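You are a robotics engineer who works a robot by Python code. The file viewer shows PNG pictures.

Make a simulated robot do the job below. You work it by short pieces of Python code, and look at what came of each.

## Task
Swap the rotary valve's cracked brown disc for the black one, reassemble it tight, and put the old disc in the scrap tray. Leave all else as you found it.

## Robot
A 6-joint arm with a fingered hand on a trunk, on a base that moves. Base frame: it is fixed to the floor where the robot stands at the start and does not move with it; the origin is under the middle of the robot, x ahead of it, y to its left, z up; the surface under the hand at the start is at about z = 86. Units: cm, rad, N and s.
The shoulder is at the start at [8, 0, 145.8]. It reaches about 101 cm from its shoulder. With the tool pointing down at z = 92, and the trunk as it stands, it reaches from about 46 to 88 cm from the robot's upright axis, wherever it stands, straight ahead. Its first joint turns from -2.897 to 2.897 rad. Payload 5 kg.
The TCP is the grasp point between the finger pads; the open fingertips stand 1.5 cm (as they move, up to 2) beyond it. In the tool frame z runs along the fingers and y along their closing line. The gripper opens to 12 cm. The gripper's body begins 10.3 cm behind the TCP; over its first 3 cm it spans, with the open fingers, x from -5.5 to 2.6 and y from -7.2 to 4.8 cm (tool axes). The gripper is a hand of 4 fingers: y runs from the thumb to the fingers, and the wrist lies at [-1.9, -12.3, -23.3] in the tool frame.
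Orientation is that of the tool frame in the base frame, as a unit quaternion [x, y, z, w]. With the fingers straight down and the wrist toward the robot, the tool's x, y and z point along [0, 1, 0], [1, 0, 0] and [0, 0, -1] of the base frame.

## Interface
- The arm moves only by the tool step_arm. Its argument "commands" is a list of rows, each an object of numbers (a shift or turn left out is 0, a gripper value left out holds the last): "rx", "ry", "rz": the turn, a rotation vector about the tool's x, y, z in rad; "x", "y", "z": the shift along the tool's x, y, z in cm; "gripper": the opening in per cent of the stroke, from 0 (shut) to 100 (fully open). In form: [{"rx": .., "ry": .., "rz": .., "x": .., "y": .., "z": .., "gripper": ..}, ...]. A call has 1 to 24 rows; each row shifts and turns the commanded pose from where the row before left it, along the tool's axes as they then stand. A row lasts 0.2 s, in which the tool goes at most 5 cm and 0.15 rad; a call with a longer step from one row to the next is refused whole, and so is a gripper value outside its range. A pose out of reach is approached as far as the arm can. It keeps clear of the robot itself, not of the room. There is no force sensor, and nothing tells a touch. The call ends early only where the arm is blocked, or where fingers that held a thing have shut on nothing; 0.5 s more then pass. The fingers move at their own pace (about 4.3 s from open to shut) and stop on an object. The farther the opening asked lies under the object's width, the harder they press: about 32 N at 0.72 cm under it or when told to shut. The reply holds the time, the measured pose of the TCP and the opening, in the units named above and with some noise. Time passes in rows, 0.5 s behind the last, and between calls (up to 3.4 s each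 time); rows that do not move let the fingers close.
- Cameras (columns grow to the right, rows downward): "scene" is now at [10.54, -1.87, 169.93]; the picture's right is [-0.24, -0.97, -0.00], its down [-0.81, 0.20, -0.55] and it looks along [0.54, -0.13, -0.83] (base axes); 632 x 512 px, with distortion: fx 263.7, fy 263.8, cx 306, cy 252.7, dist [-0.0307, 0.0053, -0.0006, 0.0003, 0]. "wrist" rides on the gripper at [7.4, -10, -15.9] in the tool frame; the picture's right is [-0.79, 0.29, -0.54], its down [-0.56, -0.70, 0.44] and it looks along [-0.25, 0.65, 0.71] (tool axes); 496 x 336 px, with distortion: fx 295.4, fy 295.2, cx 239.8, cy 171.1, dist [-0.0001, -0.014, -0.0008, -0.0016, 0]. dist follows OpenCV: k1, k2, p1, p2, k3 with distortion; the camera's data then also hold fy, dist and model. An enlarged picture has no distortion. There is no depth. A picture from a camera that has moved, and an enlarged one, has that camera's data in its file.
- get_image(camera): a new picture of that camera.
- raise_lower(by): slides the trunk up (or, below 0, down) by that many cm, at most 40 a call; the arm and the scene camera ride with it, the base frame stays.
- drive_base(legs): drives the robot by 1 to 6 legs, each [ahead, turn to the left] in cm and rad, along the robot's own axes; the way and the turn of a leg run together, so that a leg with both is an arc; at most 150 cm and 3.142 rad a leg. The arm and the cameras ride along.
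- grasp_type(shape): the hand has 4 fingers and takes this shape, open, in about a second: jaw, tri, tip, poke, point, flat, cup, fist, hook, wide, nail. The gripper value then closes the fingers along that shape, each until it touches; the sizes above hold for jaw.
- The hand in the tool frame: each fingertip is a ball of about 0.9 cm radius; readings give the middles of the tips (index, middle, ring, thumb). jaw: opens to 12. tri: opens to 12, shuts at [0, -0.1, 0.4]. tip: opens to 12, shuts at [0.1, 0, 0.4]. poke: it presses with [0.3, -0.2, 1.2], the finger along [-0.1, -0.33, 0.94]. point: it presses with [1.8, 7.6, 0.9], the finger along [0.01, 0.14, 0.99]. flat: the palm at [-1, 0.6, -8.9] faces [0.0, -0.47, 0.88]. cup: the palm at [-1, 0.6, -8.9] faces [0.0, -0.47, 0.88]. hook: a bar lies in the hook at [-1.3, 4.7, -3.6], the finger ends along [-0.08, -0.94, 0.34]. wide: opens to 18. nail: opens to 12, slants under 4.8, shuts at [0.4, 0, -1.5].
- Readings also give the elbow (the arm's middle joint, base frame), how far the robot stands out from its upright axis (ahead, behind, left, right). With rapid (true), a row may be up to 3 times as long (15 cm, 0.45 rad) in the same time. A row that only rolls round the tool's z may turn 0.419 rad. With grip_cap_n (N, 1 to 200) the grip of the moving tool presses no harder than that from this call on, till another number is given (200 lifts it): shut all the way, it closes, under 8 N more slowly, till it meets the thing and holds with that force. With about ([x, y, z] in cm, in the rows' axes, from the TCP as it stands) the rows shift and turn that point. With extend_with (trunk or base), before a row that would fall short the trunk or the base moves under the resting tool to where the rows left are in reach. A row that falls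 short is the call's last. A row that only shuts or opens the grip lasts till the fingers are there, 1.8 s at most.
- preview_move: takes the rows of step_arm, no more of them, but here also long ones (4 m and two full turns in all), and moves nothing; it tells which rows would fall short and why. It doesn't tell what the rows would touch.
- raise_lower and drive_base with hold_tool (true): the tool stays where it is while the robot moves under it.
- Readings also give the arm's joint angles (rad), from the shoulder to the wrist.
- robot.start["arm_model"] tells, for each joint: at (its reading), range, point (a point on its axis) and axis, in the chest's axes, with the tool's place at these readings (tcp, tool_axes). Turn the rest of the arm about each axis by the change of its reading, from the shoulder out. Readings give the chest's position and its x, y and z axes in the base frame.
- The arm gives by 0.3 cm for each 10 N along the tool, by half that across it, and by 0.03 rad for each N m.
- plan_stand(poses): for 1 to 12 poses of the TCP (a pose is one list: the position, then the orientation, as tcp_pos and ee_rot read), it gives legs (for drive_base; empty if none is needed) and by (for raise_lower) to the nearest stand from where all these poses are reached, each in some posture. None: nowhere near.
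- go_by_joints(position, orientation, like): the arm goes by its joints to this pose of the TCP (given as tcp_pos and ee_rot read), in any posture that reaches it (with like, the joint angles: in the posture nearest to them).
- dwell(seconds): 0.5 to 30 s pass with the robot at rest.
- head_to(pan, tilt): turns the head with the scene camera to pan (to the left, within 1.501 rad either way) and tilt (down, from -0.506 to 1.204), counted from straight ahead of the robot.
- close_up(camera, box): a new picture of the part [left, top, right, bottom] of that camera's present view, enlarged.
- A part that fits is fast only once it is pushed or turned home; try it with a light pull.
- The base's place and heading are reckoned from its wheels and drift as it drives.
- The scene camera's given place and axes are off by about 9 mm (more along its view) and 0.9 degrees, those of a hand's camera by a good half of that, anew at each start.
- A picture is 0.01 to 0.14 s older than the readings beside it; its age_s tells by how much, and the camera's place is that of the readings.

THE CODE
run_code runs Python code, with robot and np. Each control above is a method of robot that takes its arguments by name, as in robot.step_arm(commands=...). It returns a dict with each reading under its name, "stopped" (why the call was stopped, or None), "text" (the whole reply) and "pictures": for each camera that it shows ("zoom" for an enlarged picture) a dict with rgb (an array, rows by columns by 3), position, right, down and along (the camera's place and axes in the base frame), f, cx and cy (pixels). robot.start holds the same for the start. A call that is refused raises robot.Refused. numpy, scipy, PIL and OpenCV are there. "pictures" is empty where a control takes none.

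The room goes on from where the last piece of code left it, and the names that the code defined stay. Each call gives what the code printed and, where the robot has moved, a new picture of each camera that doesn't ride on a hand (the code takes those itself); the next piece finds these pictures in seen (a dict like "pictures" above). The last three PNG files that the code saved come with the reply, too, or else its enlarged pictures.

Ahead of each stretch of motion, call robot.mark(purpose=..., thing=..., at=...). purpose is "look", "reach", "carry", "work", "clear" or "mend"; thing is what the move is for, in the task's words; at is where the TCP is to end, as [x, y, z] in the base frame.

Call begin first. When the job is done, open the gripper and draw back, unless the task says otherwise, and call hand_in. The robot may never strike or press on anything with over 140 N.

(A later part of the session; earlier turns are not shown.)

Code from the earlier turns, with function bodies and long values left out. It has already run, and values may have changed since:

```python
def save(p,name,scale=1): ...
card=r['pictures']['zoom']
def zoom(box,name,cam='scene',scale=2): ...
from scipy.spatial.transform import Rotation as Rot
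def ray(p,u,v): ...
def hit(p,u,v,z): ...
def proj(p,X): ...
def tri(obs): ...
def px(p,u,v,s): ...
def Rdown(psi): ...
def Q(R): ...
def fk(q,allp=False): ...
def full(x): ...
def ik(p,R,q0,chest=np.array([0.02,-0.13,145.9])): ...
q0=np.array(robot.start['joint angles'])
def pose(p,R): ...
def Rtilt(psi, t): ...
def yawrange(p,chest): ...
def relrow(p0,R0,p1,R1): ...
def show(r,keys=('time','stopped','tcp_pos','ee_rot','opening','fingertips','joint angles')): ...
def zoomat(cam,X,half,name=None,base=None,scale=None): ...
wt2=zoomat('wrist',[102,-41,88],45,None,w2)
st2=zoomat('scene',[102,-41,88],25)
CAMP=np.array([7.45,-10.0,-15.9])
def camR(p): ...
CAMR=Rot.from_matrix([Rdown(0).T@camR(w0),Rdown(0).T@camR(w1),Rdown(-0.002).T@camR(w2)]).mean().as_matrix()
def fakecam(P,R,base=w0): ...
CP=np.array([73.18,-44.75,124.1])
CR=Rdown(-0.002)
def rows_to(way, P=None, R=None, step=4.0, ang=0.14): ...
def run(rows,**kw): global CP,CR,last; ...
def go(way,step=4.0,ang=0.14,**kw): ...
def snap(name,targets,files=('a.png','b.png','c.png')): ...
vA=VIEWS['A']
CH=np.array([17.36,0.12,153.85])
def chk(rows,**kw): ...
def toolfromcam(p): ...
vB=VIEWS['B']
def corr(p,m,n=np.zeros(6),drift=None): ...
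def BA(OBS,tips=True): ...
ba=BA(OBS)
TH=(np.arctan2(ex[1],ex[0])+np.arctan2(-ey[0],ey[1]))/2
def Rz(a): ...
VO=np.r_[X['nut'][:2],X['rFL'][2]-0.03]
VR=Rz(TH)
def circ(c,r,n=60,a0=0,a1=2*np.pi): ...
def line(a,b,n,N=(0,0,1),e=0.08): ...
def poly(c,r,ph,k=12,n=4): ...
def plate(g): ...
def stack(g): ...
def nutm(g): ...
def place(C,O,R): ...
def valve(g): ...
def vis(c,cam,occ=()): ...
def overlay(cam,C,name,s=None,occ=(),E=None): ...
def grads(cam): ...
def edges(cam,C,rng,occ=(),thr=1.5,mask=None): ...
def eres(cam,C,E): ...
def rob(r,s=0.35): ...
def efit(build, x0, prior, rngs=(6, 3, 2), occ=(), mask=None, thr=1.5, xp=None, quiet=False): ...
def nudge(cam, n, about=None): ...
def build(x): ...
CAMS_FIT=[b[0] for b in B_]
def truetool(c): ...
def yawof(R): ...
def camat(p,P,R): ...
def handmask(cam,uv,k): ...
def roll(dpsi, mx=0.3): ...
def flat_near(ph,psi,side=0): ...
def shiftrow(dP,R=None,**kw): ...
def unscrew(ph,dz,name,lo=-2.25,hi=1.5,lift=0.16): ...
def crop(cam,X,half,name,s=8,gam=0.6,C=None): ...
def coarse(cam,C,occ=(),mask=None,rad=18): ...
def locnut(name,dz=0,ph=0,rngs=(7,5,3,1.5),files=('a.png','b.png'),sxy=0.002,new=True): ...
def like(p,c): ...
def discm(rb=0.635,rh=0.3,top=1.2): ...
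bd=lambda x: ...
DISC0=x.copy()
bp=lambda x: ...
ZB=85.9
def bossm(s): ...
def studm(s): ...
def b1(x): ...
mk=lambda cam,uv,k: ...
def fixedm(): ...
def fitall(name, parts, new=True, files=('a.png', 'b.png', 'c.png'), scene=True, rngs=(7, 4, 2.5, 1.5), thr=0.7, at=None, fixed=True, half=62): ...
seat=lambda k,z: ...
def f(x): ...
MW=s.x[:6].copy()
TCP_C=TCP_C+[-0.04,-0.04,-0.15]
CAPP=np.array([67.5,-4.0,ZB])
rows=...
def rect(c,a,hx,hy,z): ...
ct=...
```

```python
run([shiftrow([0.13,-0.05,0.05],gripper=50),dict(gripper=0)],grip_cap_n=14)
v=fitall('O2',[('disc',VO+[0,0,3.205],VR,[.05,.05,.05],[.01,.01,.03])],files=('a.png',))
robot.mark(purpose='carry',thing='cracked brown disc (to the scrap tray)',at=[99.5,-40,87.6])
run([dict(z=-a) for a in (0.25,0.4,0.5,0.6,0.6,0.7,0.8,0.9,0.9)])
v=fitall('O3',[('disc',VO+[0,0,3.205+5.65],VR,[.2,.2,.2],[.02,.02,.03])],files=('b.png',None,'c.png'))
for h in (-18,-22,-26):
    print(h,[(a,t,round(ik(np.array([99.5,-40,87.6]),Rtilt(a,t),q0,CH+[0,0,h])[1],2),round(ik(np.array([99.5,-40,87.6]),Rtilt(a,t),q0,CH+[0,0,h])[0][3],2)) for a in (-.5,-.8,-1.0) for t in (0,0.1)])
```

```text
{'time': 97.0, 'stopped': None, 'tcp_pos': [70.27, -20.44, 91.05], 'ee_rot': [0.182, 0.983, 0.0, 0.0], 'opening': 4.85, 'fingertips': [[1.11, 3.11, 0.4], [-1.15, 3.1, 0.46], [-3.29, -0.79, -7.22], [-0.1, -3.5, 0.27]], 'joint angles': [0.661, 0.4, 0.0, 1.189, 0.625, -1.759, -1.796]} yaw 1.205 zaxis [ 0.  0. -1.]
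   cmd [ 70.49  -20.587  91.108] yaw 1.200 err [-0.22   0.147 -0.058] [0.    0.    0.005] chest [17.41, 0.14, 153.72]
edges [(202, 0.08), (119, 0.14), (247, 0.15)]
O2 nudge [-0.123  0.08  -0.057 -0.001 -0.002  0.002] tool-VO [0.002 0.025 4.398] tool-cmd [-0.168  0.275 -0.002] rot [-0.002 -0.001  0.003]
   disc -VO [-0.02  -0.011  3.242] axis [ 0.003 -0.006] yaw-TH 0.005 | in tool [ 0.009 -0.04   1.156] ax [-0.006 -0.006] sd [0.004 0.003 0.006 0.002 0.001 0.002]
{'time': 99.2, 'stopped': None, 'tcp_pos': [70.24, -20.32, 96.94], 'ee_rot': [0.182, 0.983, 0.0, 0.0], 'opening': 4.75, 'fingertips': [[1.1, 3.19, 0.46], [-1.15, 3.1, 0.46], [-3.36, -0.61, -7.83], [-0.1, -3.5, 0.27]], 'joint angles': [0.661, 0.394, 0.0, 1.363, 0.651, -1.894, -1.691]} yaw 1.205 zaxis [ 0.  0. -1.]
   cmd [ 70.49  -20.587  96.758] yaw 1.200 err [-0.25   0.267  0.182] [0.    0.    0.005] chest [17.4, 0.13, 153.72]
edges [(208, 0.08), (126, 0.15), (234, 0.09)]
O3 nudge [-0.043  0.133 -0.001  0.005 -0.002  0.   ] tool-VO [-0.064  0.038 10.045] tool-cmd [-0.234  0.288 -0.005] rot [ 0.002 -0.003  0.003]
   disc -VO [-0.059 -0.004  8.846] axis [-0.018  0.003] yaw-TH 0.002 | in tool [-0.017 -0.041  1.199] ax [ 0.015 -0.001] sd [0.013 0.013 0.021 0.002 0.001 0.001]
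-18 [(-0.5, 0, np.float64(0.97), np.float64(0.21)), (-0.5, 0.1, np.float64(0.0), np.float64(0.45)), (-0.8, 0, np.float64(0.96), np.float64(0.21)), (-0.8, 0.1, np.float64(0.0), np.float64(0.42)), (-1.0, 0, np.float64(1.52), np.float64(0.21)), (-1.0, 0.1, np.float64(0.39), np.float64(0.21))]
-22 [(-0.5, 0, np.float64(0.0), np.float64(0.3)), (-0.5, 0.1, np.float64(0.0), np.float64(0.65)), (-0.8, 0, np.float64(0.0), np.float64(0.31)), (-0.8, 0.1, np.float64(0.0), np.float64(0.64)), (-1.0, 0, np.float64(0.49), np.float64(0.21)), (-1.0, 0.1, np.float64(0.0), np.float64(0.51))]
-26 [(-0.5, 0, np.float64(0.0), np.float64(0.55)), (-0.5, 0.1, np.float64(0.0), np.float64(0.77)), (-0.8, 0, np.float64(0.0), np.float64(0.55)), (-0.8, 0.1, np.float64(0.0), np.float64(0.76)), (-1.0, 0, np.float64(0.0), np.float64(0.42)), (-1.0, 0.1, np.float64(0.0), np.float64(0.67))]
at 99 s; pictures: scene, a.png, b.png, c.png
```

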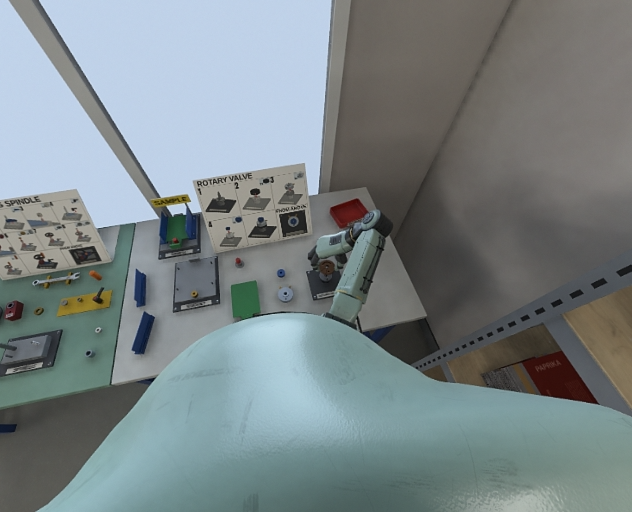

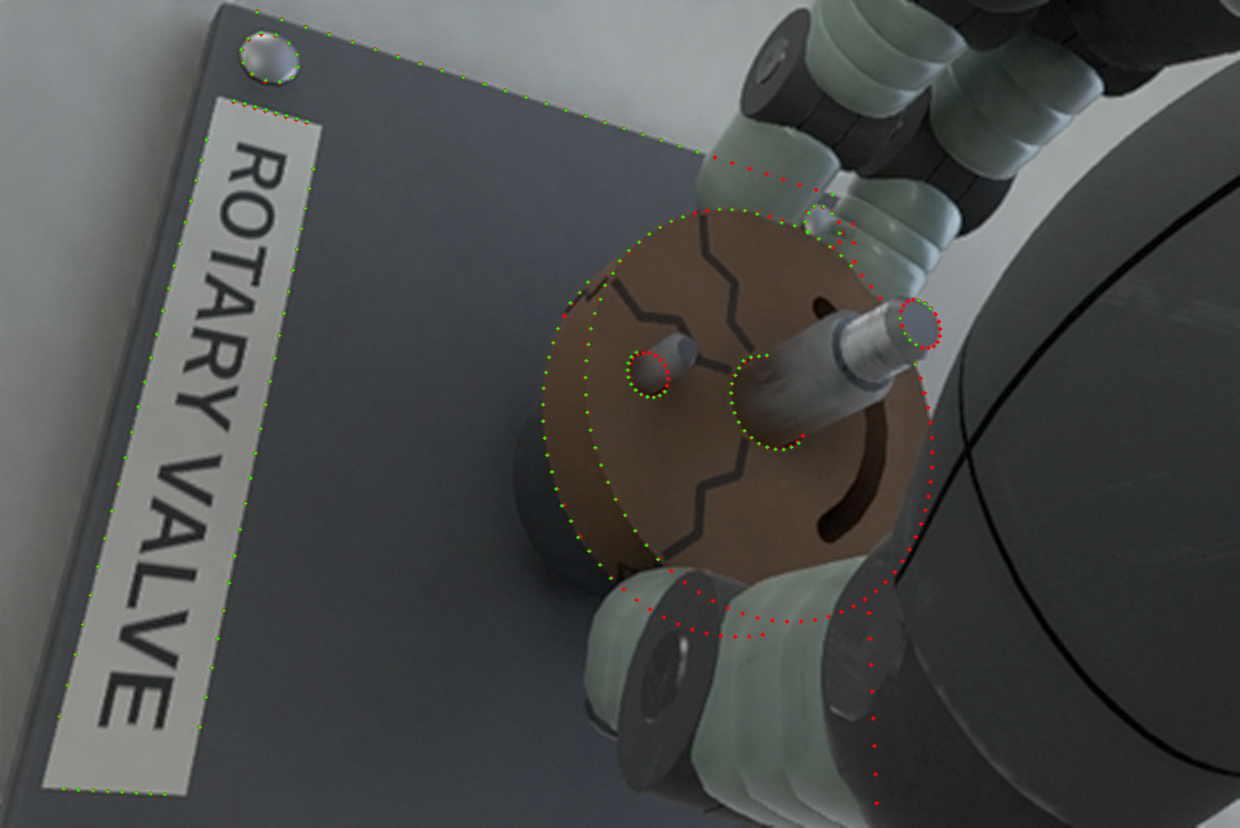

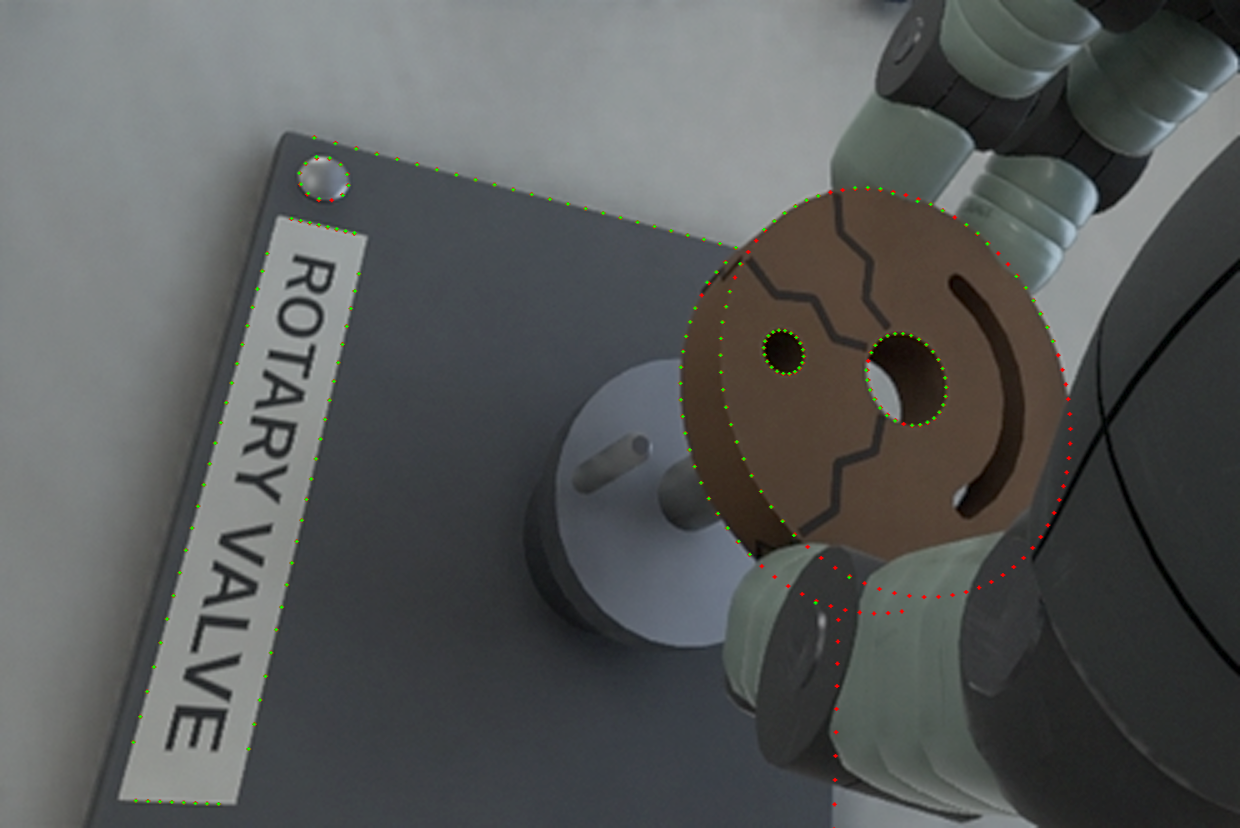

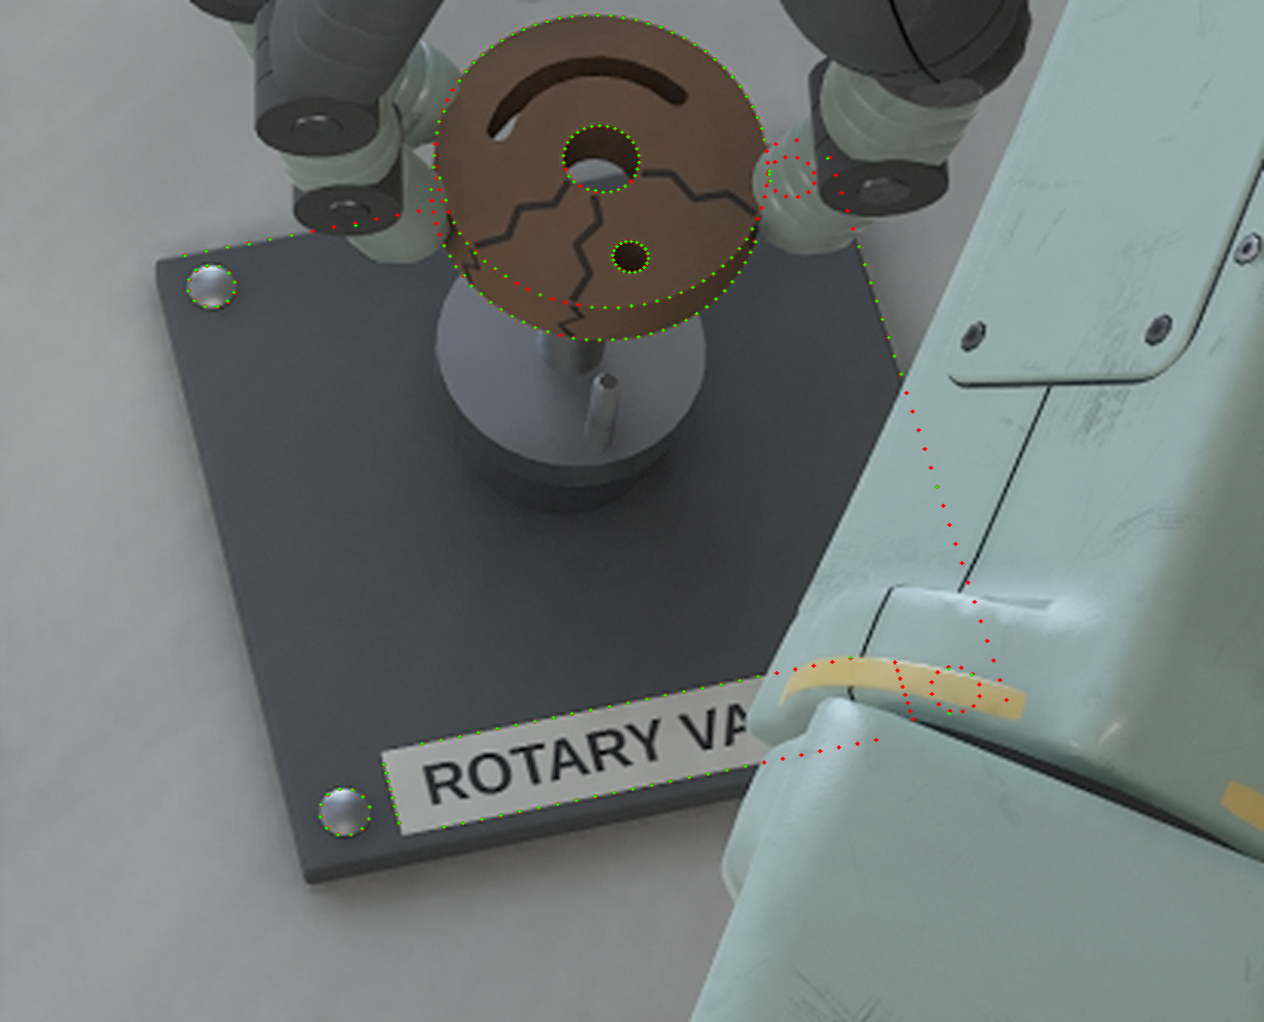

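```python
cc=like(card,CAMS_FIT[0]);b=hit(cc,1195/2,811/2,85.9);o,d=ray(cc,1109/2,88/2);print('card right edge',b,o+d*(b[1]-o[1])/d[1])
TRP=np.array([99.3,-40.3])
rows=rows_to([(CP+[1.0,-0.6,1.5],Rdown(1.08),None),([80,-28,104],Rdown(0.25),None),([96,-38.5,116],Rdown(-0.58),None),(np.r_[TRP,117.8],Rdown(-0.7),None,2.5)])
if chk(rows):
    run(rows);print(last['text'])
    v=snap('T0',[([99.5,-40,88],80)],('a.png',));save(v['base'],'b.png',2);zoom([270,130,420,260],'c.png')
```

```text
card right edge [ 93.178 -21.324  85.9  ] [108.196 -21.324 112.199]
preview: every row is in reach
{'time': 102.7, 'stopped': None, 'tcp_pos': [99.09, -40.26, 117.99], 'ee_rot': [0.907, 0.421, 0.001, 0.001], 'opening': 4.75, 'fingertips': [[1.1, 3.19, 0.46], [-1.15, 3.1, 0.46], [-3.3, -0.47, -7.82], [0.09, -3.55, 0.31]], 'joint angles': [0.496, 1.068, 0.0, 0.723, -0.138, -1.157, 0.223]} yaw -0.702 zaxis [ 0.003 -0.001 -1.   ]
   cmd [ 99.3 -40.3 117.8] yaw -0.700 err [-0.21  0.04  0.19] [-0.001 -0.003 -0.002] chest [17.39, 0.13, 153.72]
time: 102.7
tcp_pos: [99.09, -40.26, 117.99]
ee_rot: [0.907, 0.421, 0.001, 0.001]
opening: 4.75
shape: tri
fingertips: [[1.1, 3.19, 0.46], [-1.15, 3.1, 0.46], [-3.3, -0.47, -7.82], [0.09, -3.55, 0.31]]
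joint angles: [0.496, 1.068, 0.0, 0.723, -0.138, -1.157, 0.223]
elbow: [58.26, -17.71, 137.79]
joints allow a turn about the tool's z of: [0.524, -0.524]
trunk travel left (down, up): [-81.7, 2.3]
robot x, y, heading: [17.51, -0.18, 0.0]
stands out: [87.8, 29.6, 33.8, 47.5]
chest position: [17.39, 0.13, 153.72]
chest axes: [[1.0, 0.0035, 0.0001], [-0.0035, 1.0, 0.0001], [-0.0001, -0.0001, 1.0]]
head pan, tilt: [-0.241, 0.988]
at 103 s; pictures: scene, a.png, b.png, c.png
```

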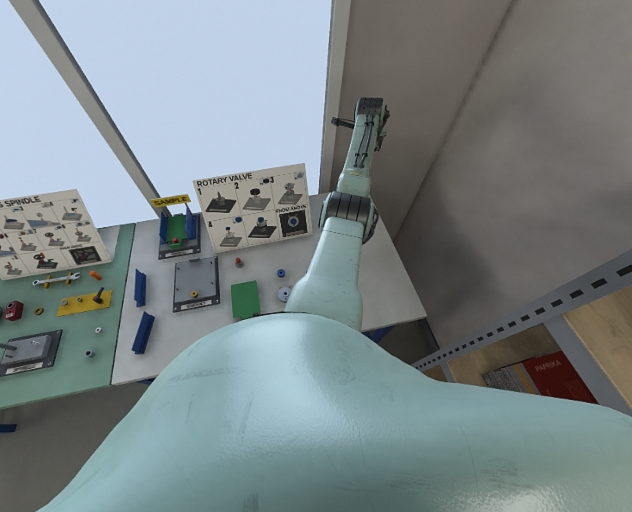

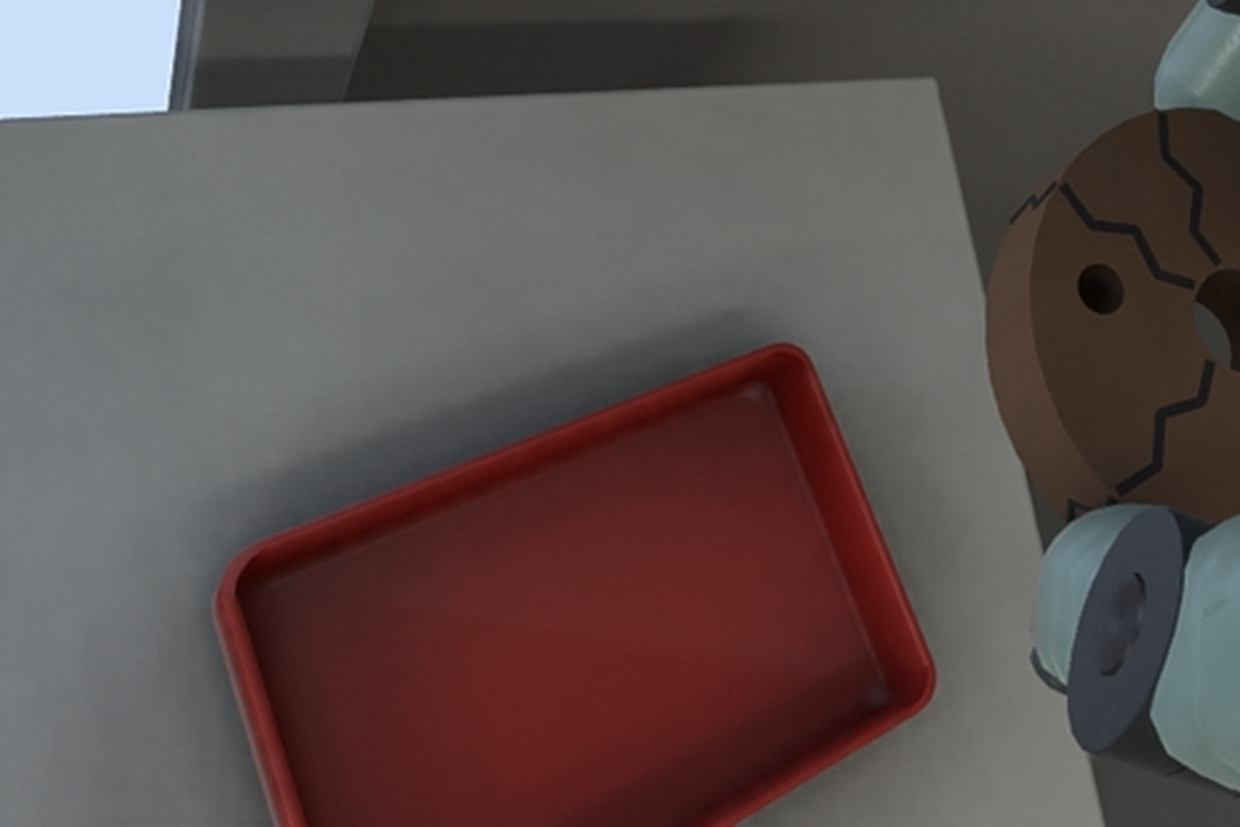

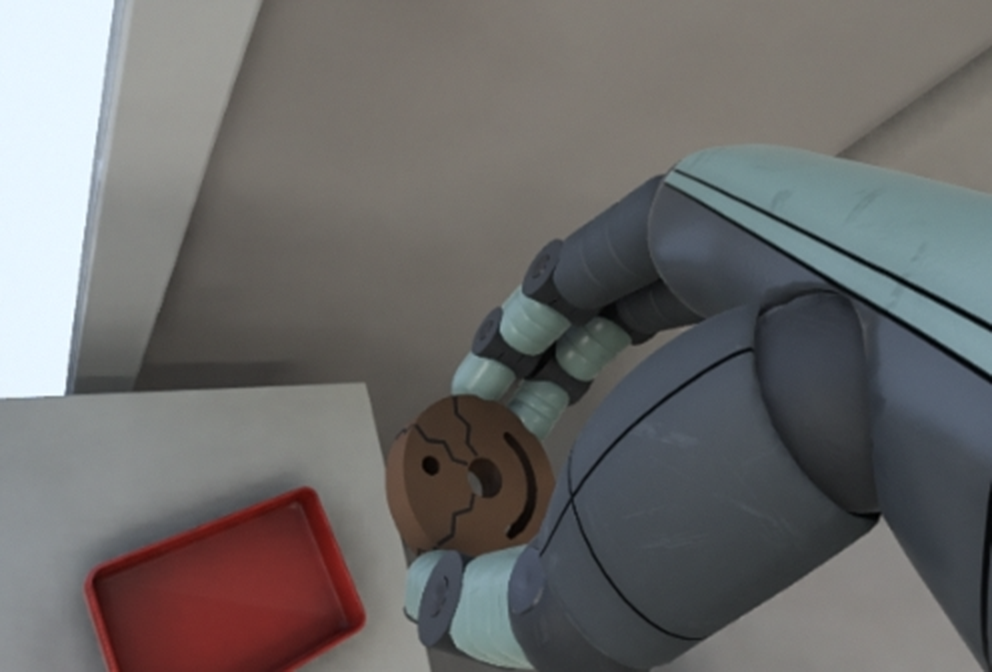

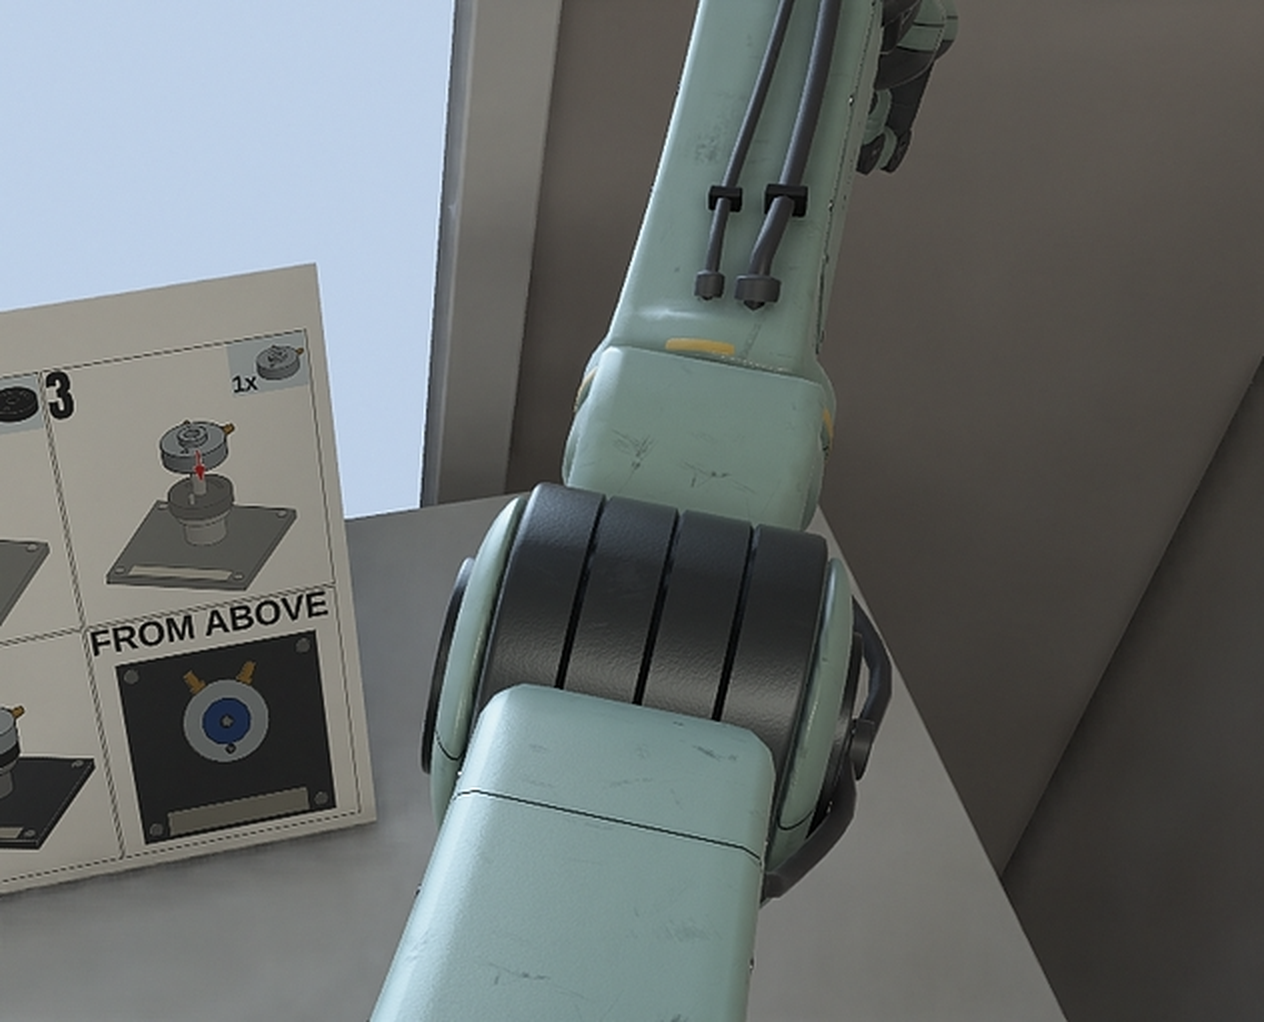

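```python
c=corr(v['base'] if 0 else v['z'][0],MW)
H_=[hit(c,u/2.5,w/2.5,89.15) for u,w in ((238,568),(793,348),(927,695))];print(H_,(H_[0]+H_[2])/2)
r=robot.raise_lower(by=-26);show(r);last=r;print(r['chest position']);CP=CP+[0,0,-26]
v=snap('T1',[([99.5,-40,88],130)],('a.png',))
c=corr(v['z'][0],MW)
overlay(c,{**rect([99.55,-40.15],0.185,5.2,7.1,89.15),'d':circ(np.r_[CP[:2],86.2],2.8)+('all',)},'a.png')
```

```text
[array([103.005, -32.192,  89.15 ]), array([105.69 , -46.175,  89.15 ]), array([ 95.399, -47.945,  89.15 ])] [ 99.202 -40.068  89.15 ]
{'time': 106.7, 'stopped': None, 'tcp_pos': [99.05, -40.28, 91.97], 'ee_rot': [0.907, 0.421, 0.0, 0.001], 'opening': 4.75, 'fingertips': [[1.1, 3.19, 0.46], [-1.15, 3.1, 0.46], [-3.3, -0.47, -7.82], [0.09, -3.55, 0.31]], 'joint angles': [0.496, 1.068, 0.0, 0.719, -0.138, -1.155, 0.222]} yaw -0.702 zaxis [ 0.001 -0.002 -1.   ]
[17.41, 0.08, 127.91]
at 107 s; pictures: scene, a.png
```

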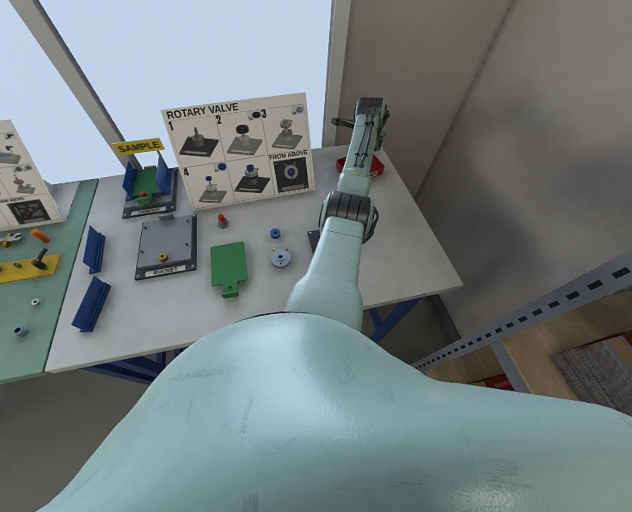

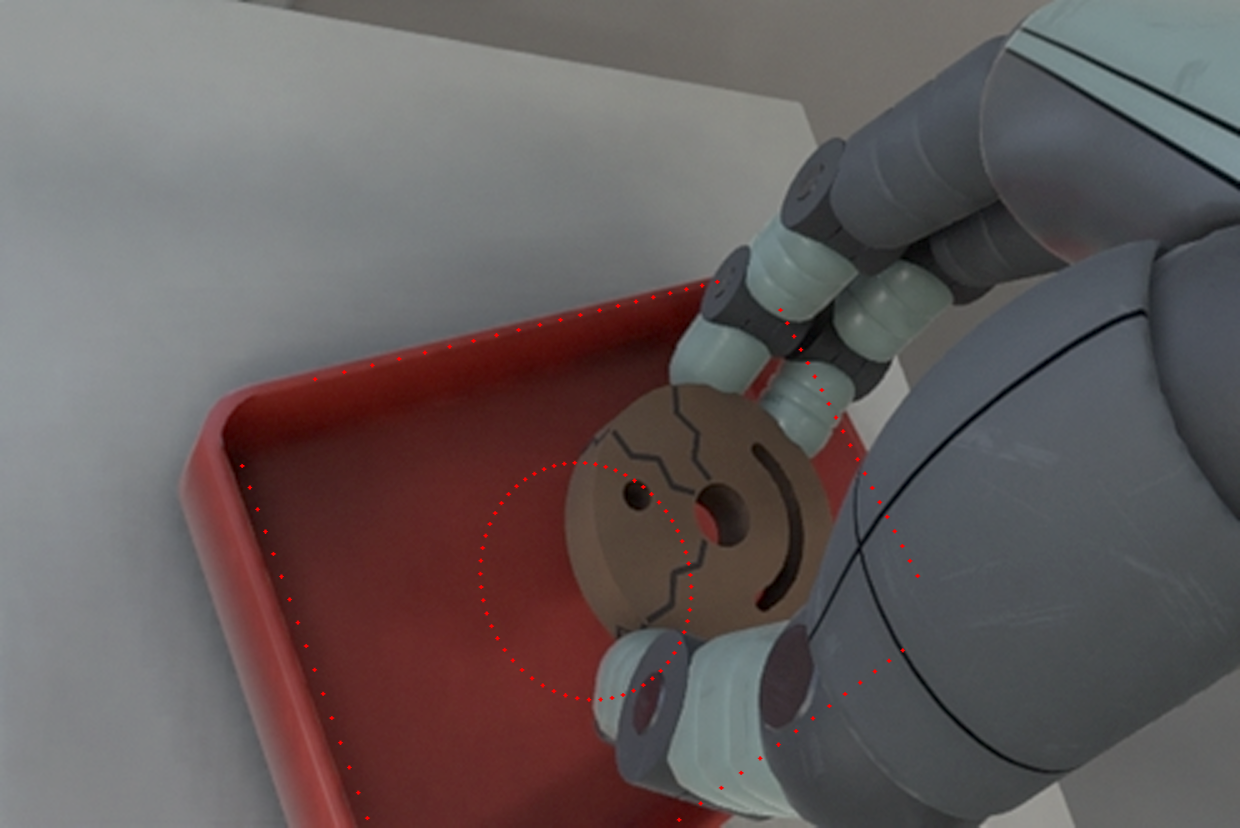

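```python
rows=rows_to([(np.r_[CP[:2]+[0.1,0.1],88.3],CR,None,1.3),(np.r_[CP[:2]+[0.1,0.1],87.5],CR,None,0.4)])
if chk(rows):
    run(rows)
    robot.mark(purpose='clear',thing='cracked brown disc',at=[99.4,-40.2,113.5])
    run([dict(gripper=53)])
    v=snap('T2',[([99.5,-40,87],110)],('a.png',))
```

```text
preview: every row is in reach
{'time': 108.0, 'stopped': None, 'tcp_pos': [99.13, -40.14, 87.92], 'ee_rot': [0.907, 0.422, 0.001, 0.001], 'opening': 4.73, 'fingertips': [[1.1, 3.19, 0.46], [-1.15, 3.1, 0.46], [-3.3, -0.47, -7.82], [0.09, -3.55, 0.31]], 'joint angles': [0.496, 1.054, 0.0, 0.628, -0.145, -1.049, 0.239]} yaw -0.700 zaxis [ 0.003 -0.001 -1.   ]
   cmd [ 99.4 -40.2  87.5] yaw -0.700 err [-0.27  0.06  0.42] [-0.001 -0.003  0.   ] chest [17.24, 0.17, 127.83]
{'time': 109.8, 'stopped': None, 'tcp_pos': [99.14, -40.12, 87.91], 'ee_rot': [0.907, 0.422, 0.0, 0.0], 'opening': 5.77, 'fingertips': [[1.18, 4.03, 0.47], [-1.07, 3.76, 0.4], [-3.26, -0.78, -6.81], [0.06, -3.31, 0.25]], 'joint angles': [0.496, 1.058, 0.0, 0.625, -0.145, -1.051, 0.239]} yaw -0.700 zaxis [ 0.  0. -1.]
   cmd [ 99.4 -40.2  87.5] yaw -0.700 err [-0.26  0.08  0.41] [0. 0. 0.] chest [17.25, 0.17, 127.82]
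at 110 s; pictures: scene, a.png
```

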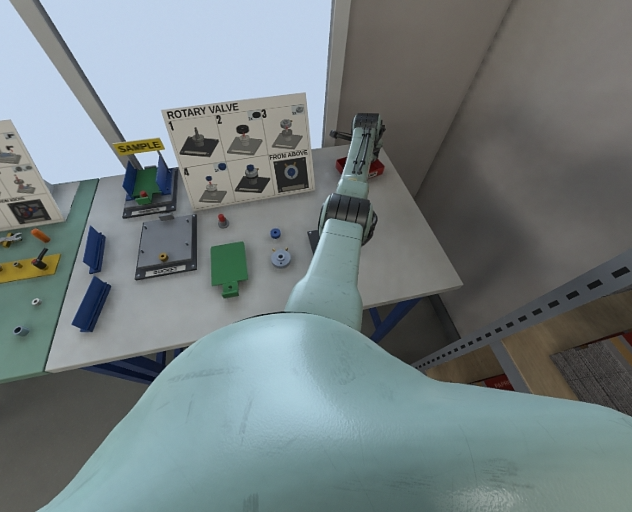

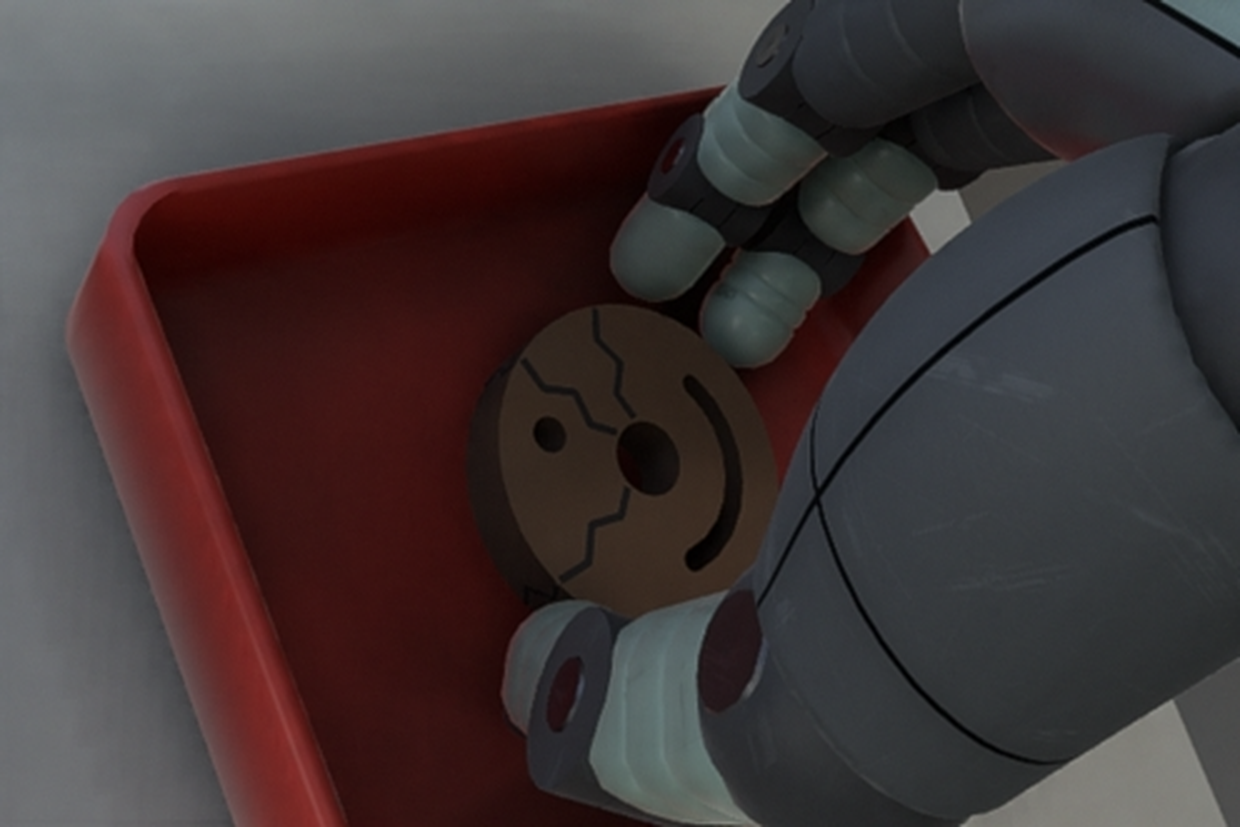

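```python
r=robot.raise_lower(by=26);show(r);last=r;print(r['chest position']);CP=CP+[0,0,26]
v=snap('T3',[([99.5,-40,88],80)],('c.png',))
DP=np.r_[DISC0[:2],ZB];psiD=1.2+DISC0[3]-TH
robot.mark(purpose='reach',thing='black disc',at=[55.4,-8.7,87.3])
rows=rows_to([([95,-37,112.5],Rdown(-0.58),62,3),([70,-19,103],Rdown(0.2),62,4.5),([57,-9.7,95],Rdown(0.56),62,4),(DP+[0.1,-0.15,5],Rdown(psiD),62,2.3)])
if chk(rows):
    run(rows)
    v=fitall('B0',[('disc',DP,Rz(DISC0[3]),[.5,.5,.15],[.002,.002,.1])],fixed=False,scene=False,thr=0.5)
```

```text
{'time': 113.3, 'stopped': None, 'tcp_pos': [99.02, -40.15, 113.4], 'ee_rot': [0.907, 0.421, 0.0, 0.001], 'opening': 6.23, 'fingertips': [[1.07, 4.12, 0.37], [-1.16, 3.97, 0.52], [-3.26, -0.78, -6.59], [0.02, -4.17, 0.28]], 'joint angles': [0.494, 1.051, 0.0, 0.625, -0.147, -1.044, 0.241]} yaw -0.702 zaxis [ 0.001 -0.002 -1.   ]
[17.34, 0.09, 153.76]
preview: every row is in reach
{'time': 117.3, 'stopped': None, 'tcp_pos': [55.07, -8.4, 90.83], 'ee_rot': [0.46, 0.888, 0.001, 0.0], 'opening': 7.16, 'fingertips': [[1.12, 4.64, 0.37], [-1.06, 4.57, 0.47], [-3.26, -0.78, -6.59], [0.04, -4.75, 0.33]], 'joint angles': [0.696, -0.274, 0.0, 1.976, 0.621, -1.52, -1.283]} yaw 0.615 zaxis [ 0.001  0.002 -1.   ]
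   cmd [55.495 -8.745 90.9  ] yaw 0.616 err [-0.425  0.345 -0.07 ] [ 0.002 -0.001 -0.001] chest [17.29, 0.12, 153.76]
edges [(135, 0.1), (138, 0.1)]
B0 nudge [-0.009  0.03   0.     0.001  0.002 -0.   ] tool-VO [-15.149  11.806   4.121] tool-cmd [-0.323  0.214 -0.071] rot [-0.001  0.001 -0.003]
   disc -VO [-14.829  11.41   -0.808] axis [-0.001  0.   ] yaw-TH -0.588 | in tool [-0.508  0.039  4.929] ax [ 0.    -0.001] sd [0.15  0.154 0.108 0.002 0.002 0.004]
at 117 s; pictures: scene, c.png, a.png, b.png
```

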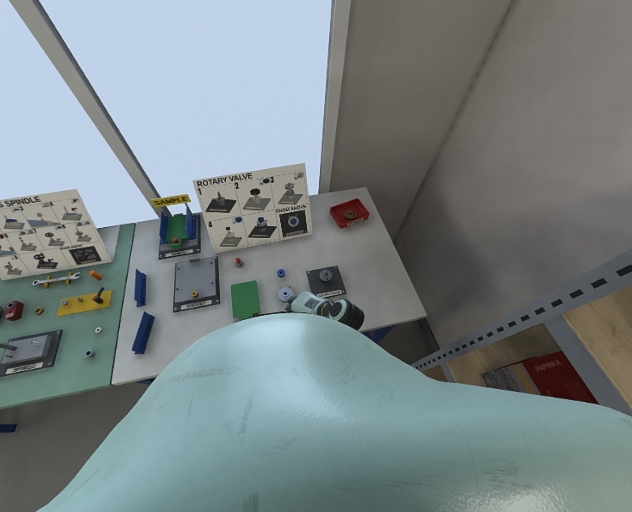

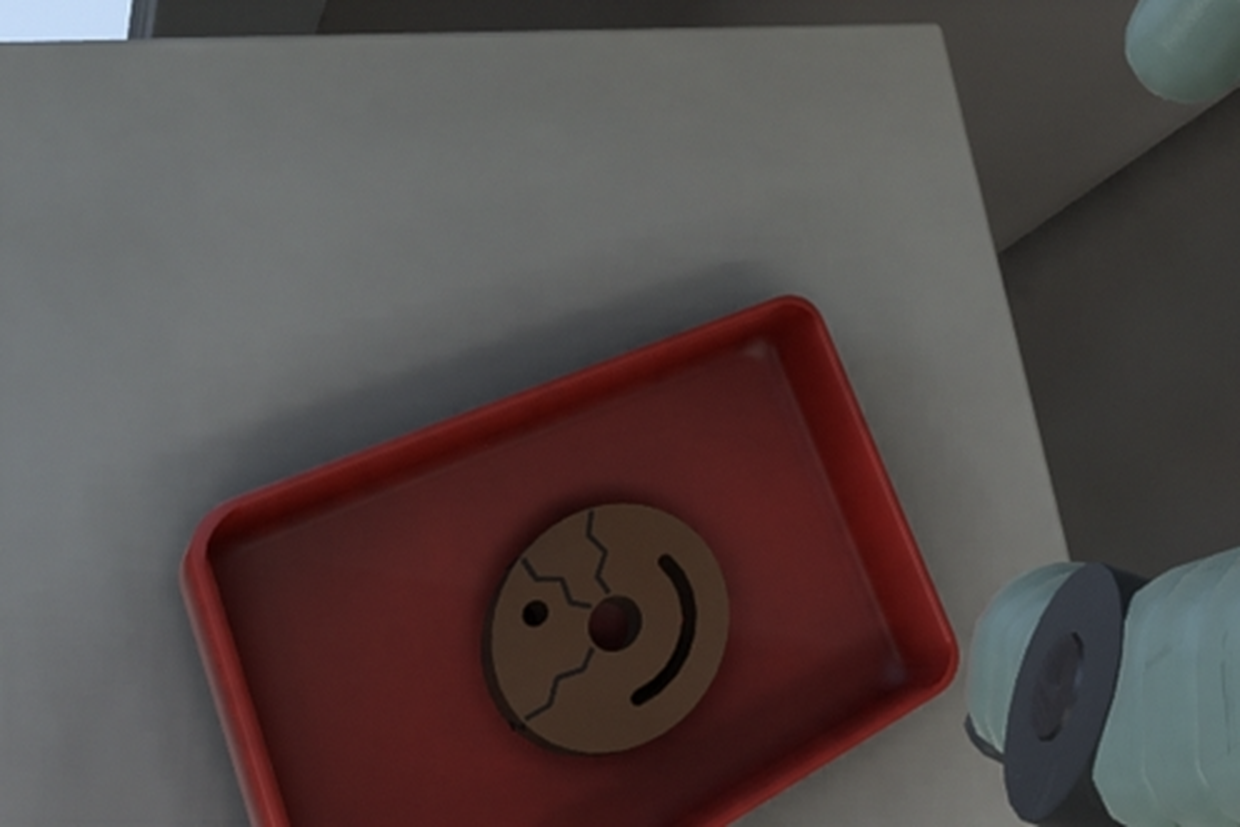

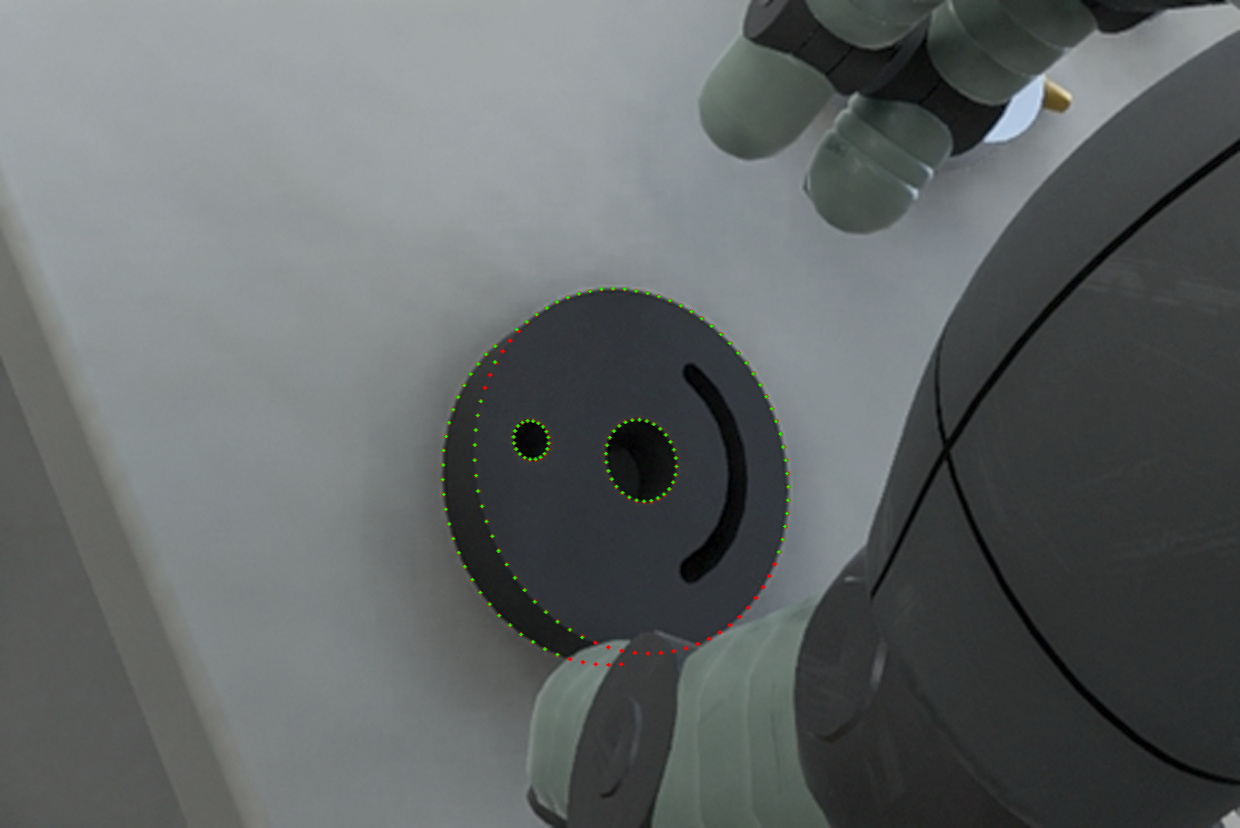

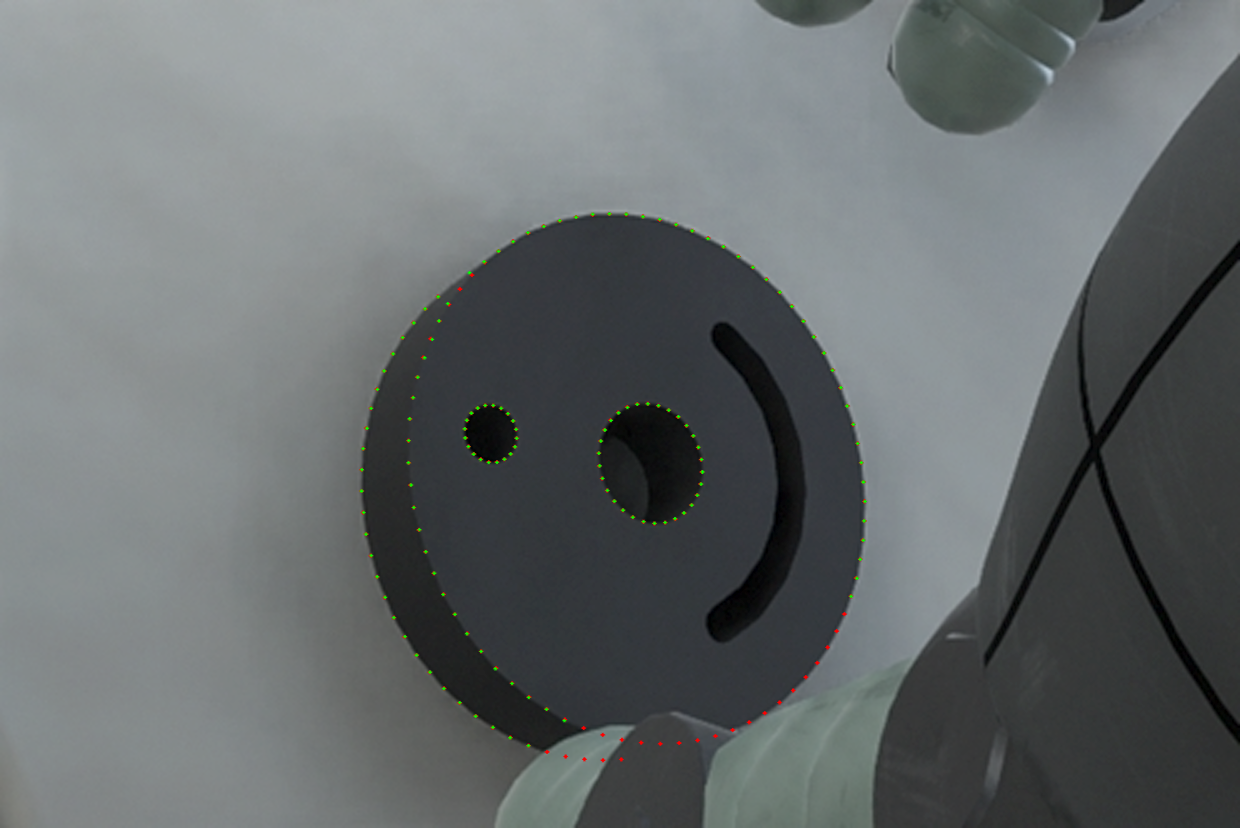

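```python
Rg=CR@Rot.from_rotvec([-0.02,0,0]).as_matrix()
tg=CP+CR@np.array([-0.5,0.06,4.929-1.36])
go([(tg+[0,0,1.0],Rg,58,1.4),(tg,Rg,55,0.5)])
v=fitall('B1',[('disc',v['poses'][0][0],v['poses'][0][1],[.3,.3,.15],[.002,.002,.1])],fixed=False,scene=False,thr=0.5,files=(None,'a.png'))
```

```text
{'time': 118.6, 'stopped': None, 'tcp_pos': [55.7, -9.01, 87.56], 'ee_rot': [0.459, 0.888, 0.008, 0.005], 'opening': 6.53, 'fingertips': [[1.19, 4.19, 0.48], [-1.09, 4.17, 0.48], [-3.27, -0.81, -6.53], [0.06, -4.33, 0.33]], 'joint angles': [0.71, -0.251, 0.0, 1.854, 0.646, -1.443, -1.354]} yaw 0.617 zaxis [ 0.016  0.01  -1.   ]
   cmd [55.832 -9.119 87.331] yaw 0.616 err [-0.132  0.109  0.229] [-0.002  0.     0.001] chest [17.3, 0.0, 153.8]
edges [(131, 0.1), (130, 0.13)]
B1 nudge [ 0.03  -0.014 -0.018 -0.001  0.002 -0.   ] tool-VO [-14.609  11.254   0.785] tool-cmd [-0.121  0.036  0.163] rot [-0.003  0.002 -0.001]
   disc -VO [-14.947  11.468  -0.791] axis [-0.001  0.   ] yaw-TH -0.587 | in tool [ 0.372 -0.179  1.573] ax [-0.001  0.015] sd [0.139 0.142 0.108 0.002 0.002 0.004]
at 119 s; pictures: scene, a.png
```

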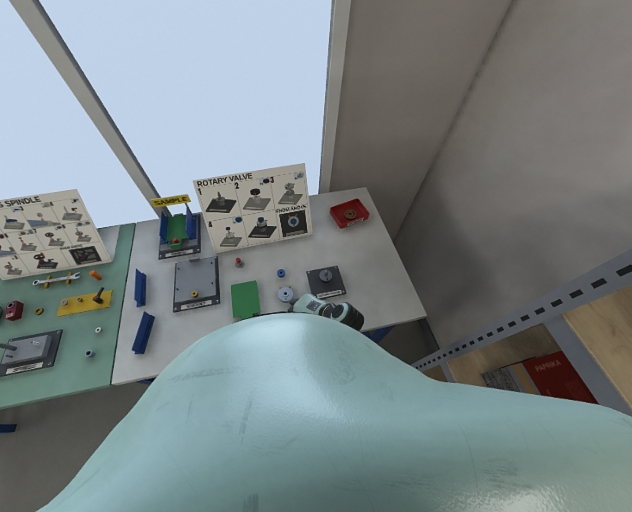

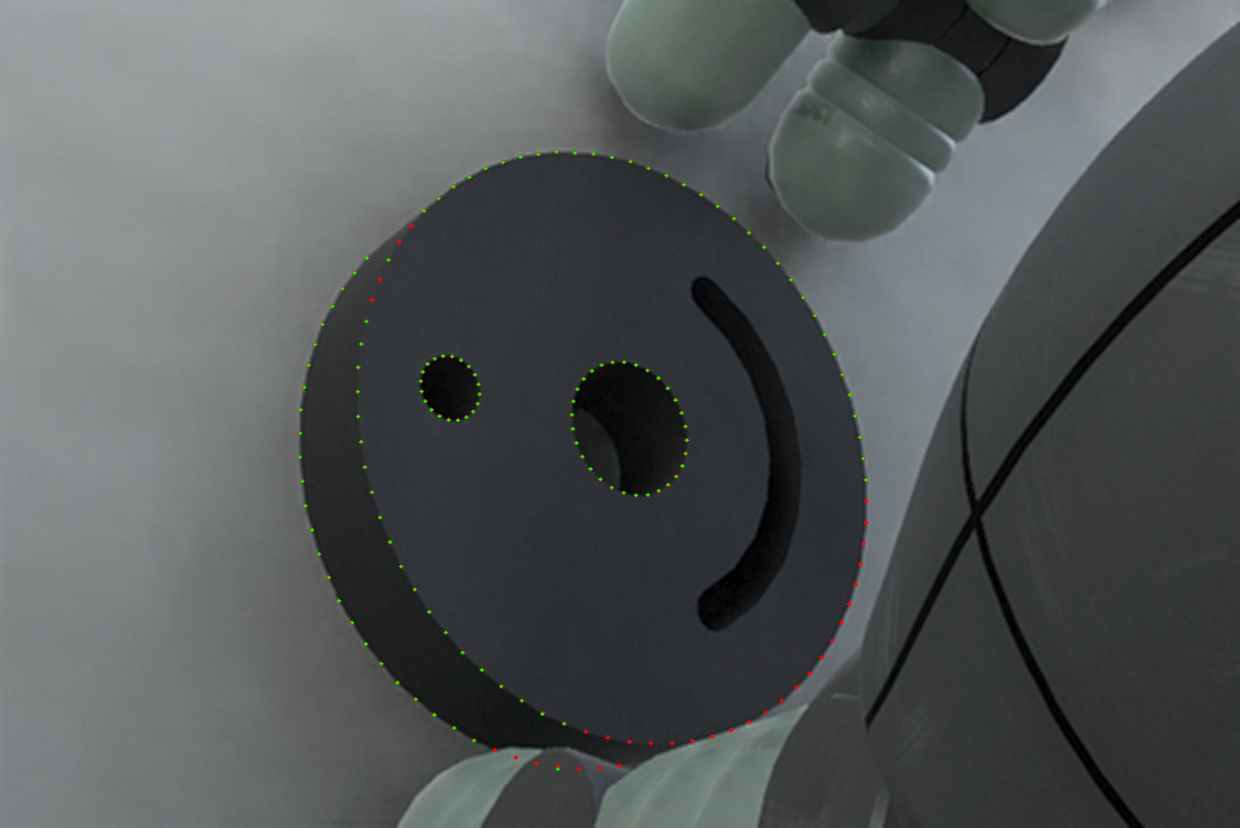

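```python
v=fitall('B2',[('disc',v['poses'][0][0],v['poses'][0][1],[.3,.3,.15],[.002,.002,.1])],fixed=False,scene=False,thr=0.5,files=())
```

```text
edges [(130, 0.08), (132, 0.14)]
B2 nudge [ 0.006 -0.003 -0.008 -0.001  0.001 -0.   ] tool-VO [-14.631  11.267   0.793] tool-cmd [-0.143  0.049  0.17 ] rot [-0.003  0.002 -0.001]
   disc -VO [-14.97   11.482  -0.783] axis [-0.001 -0.   ] yaw-TH -0.587 | in tool [ 0.372 -0.179  1.573] ax [-0.     0.016] sd [0.139 0.142 0.108 0.002 0.002 0.004]
at 119 s; pictures: 269_zoom.png, 270_zoom.png
```

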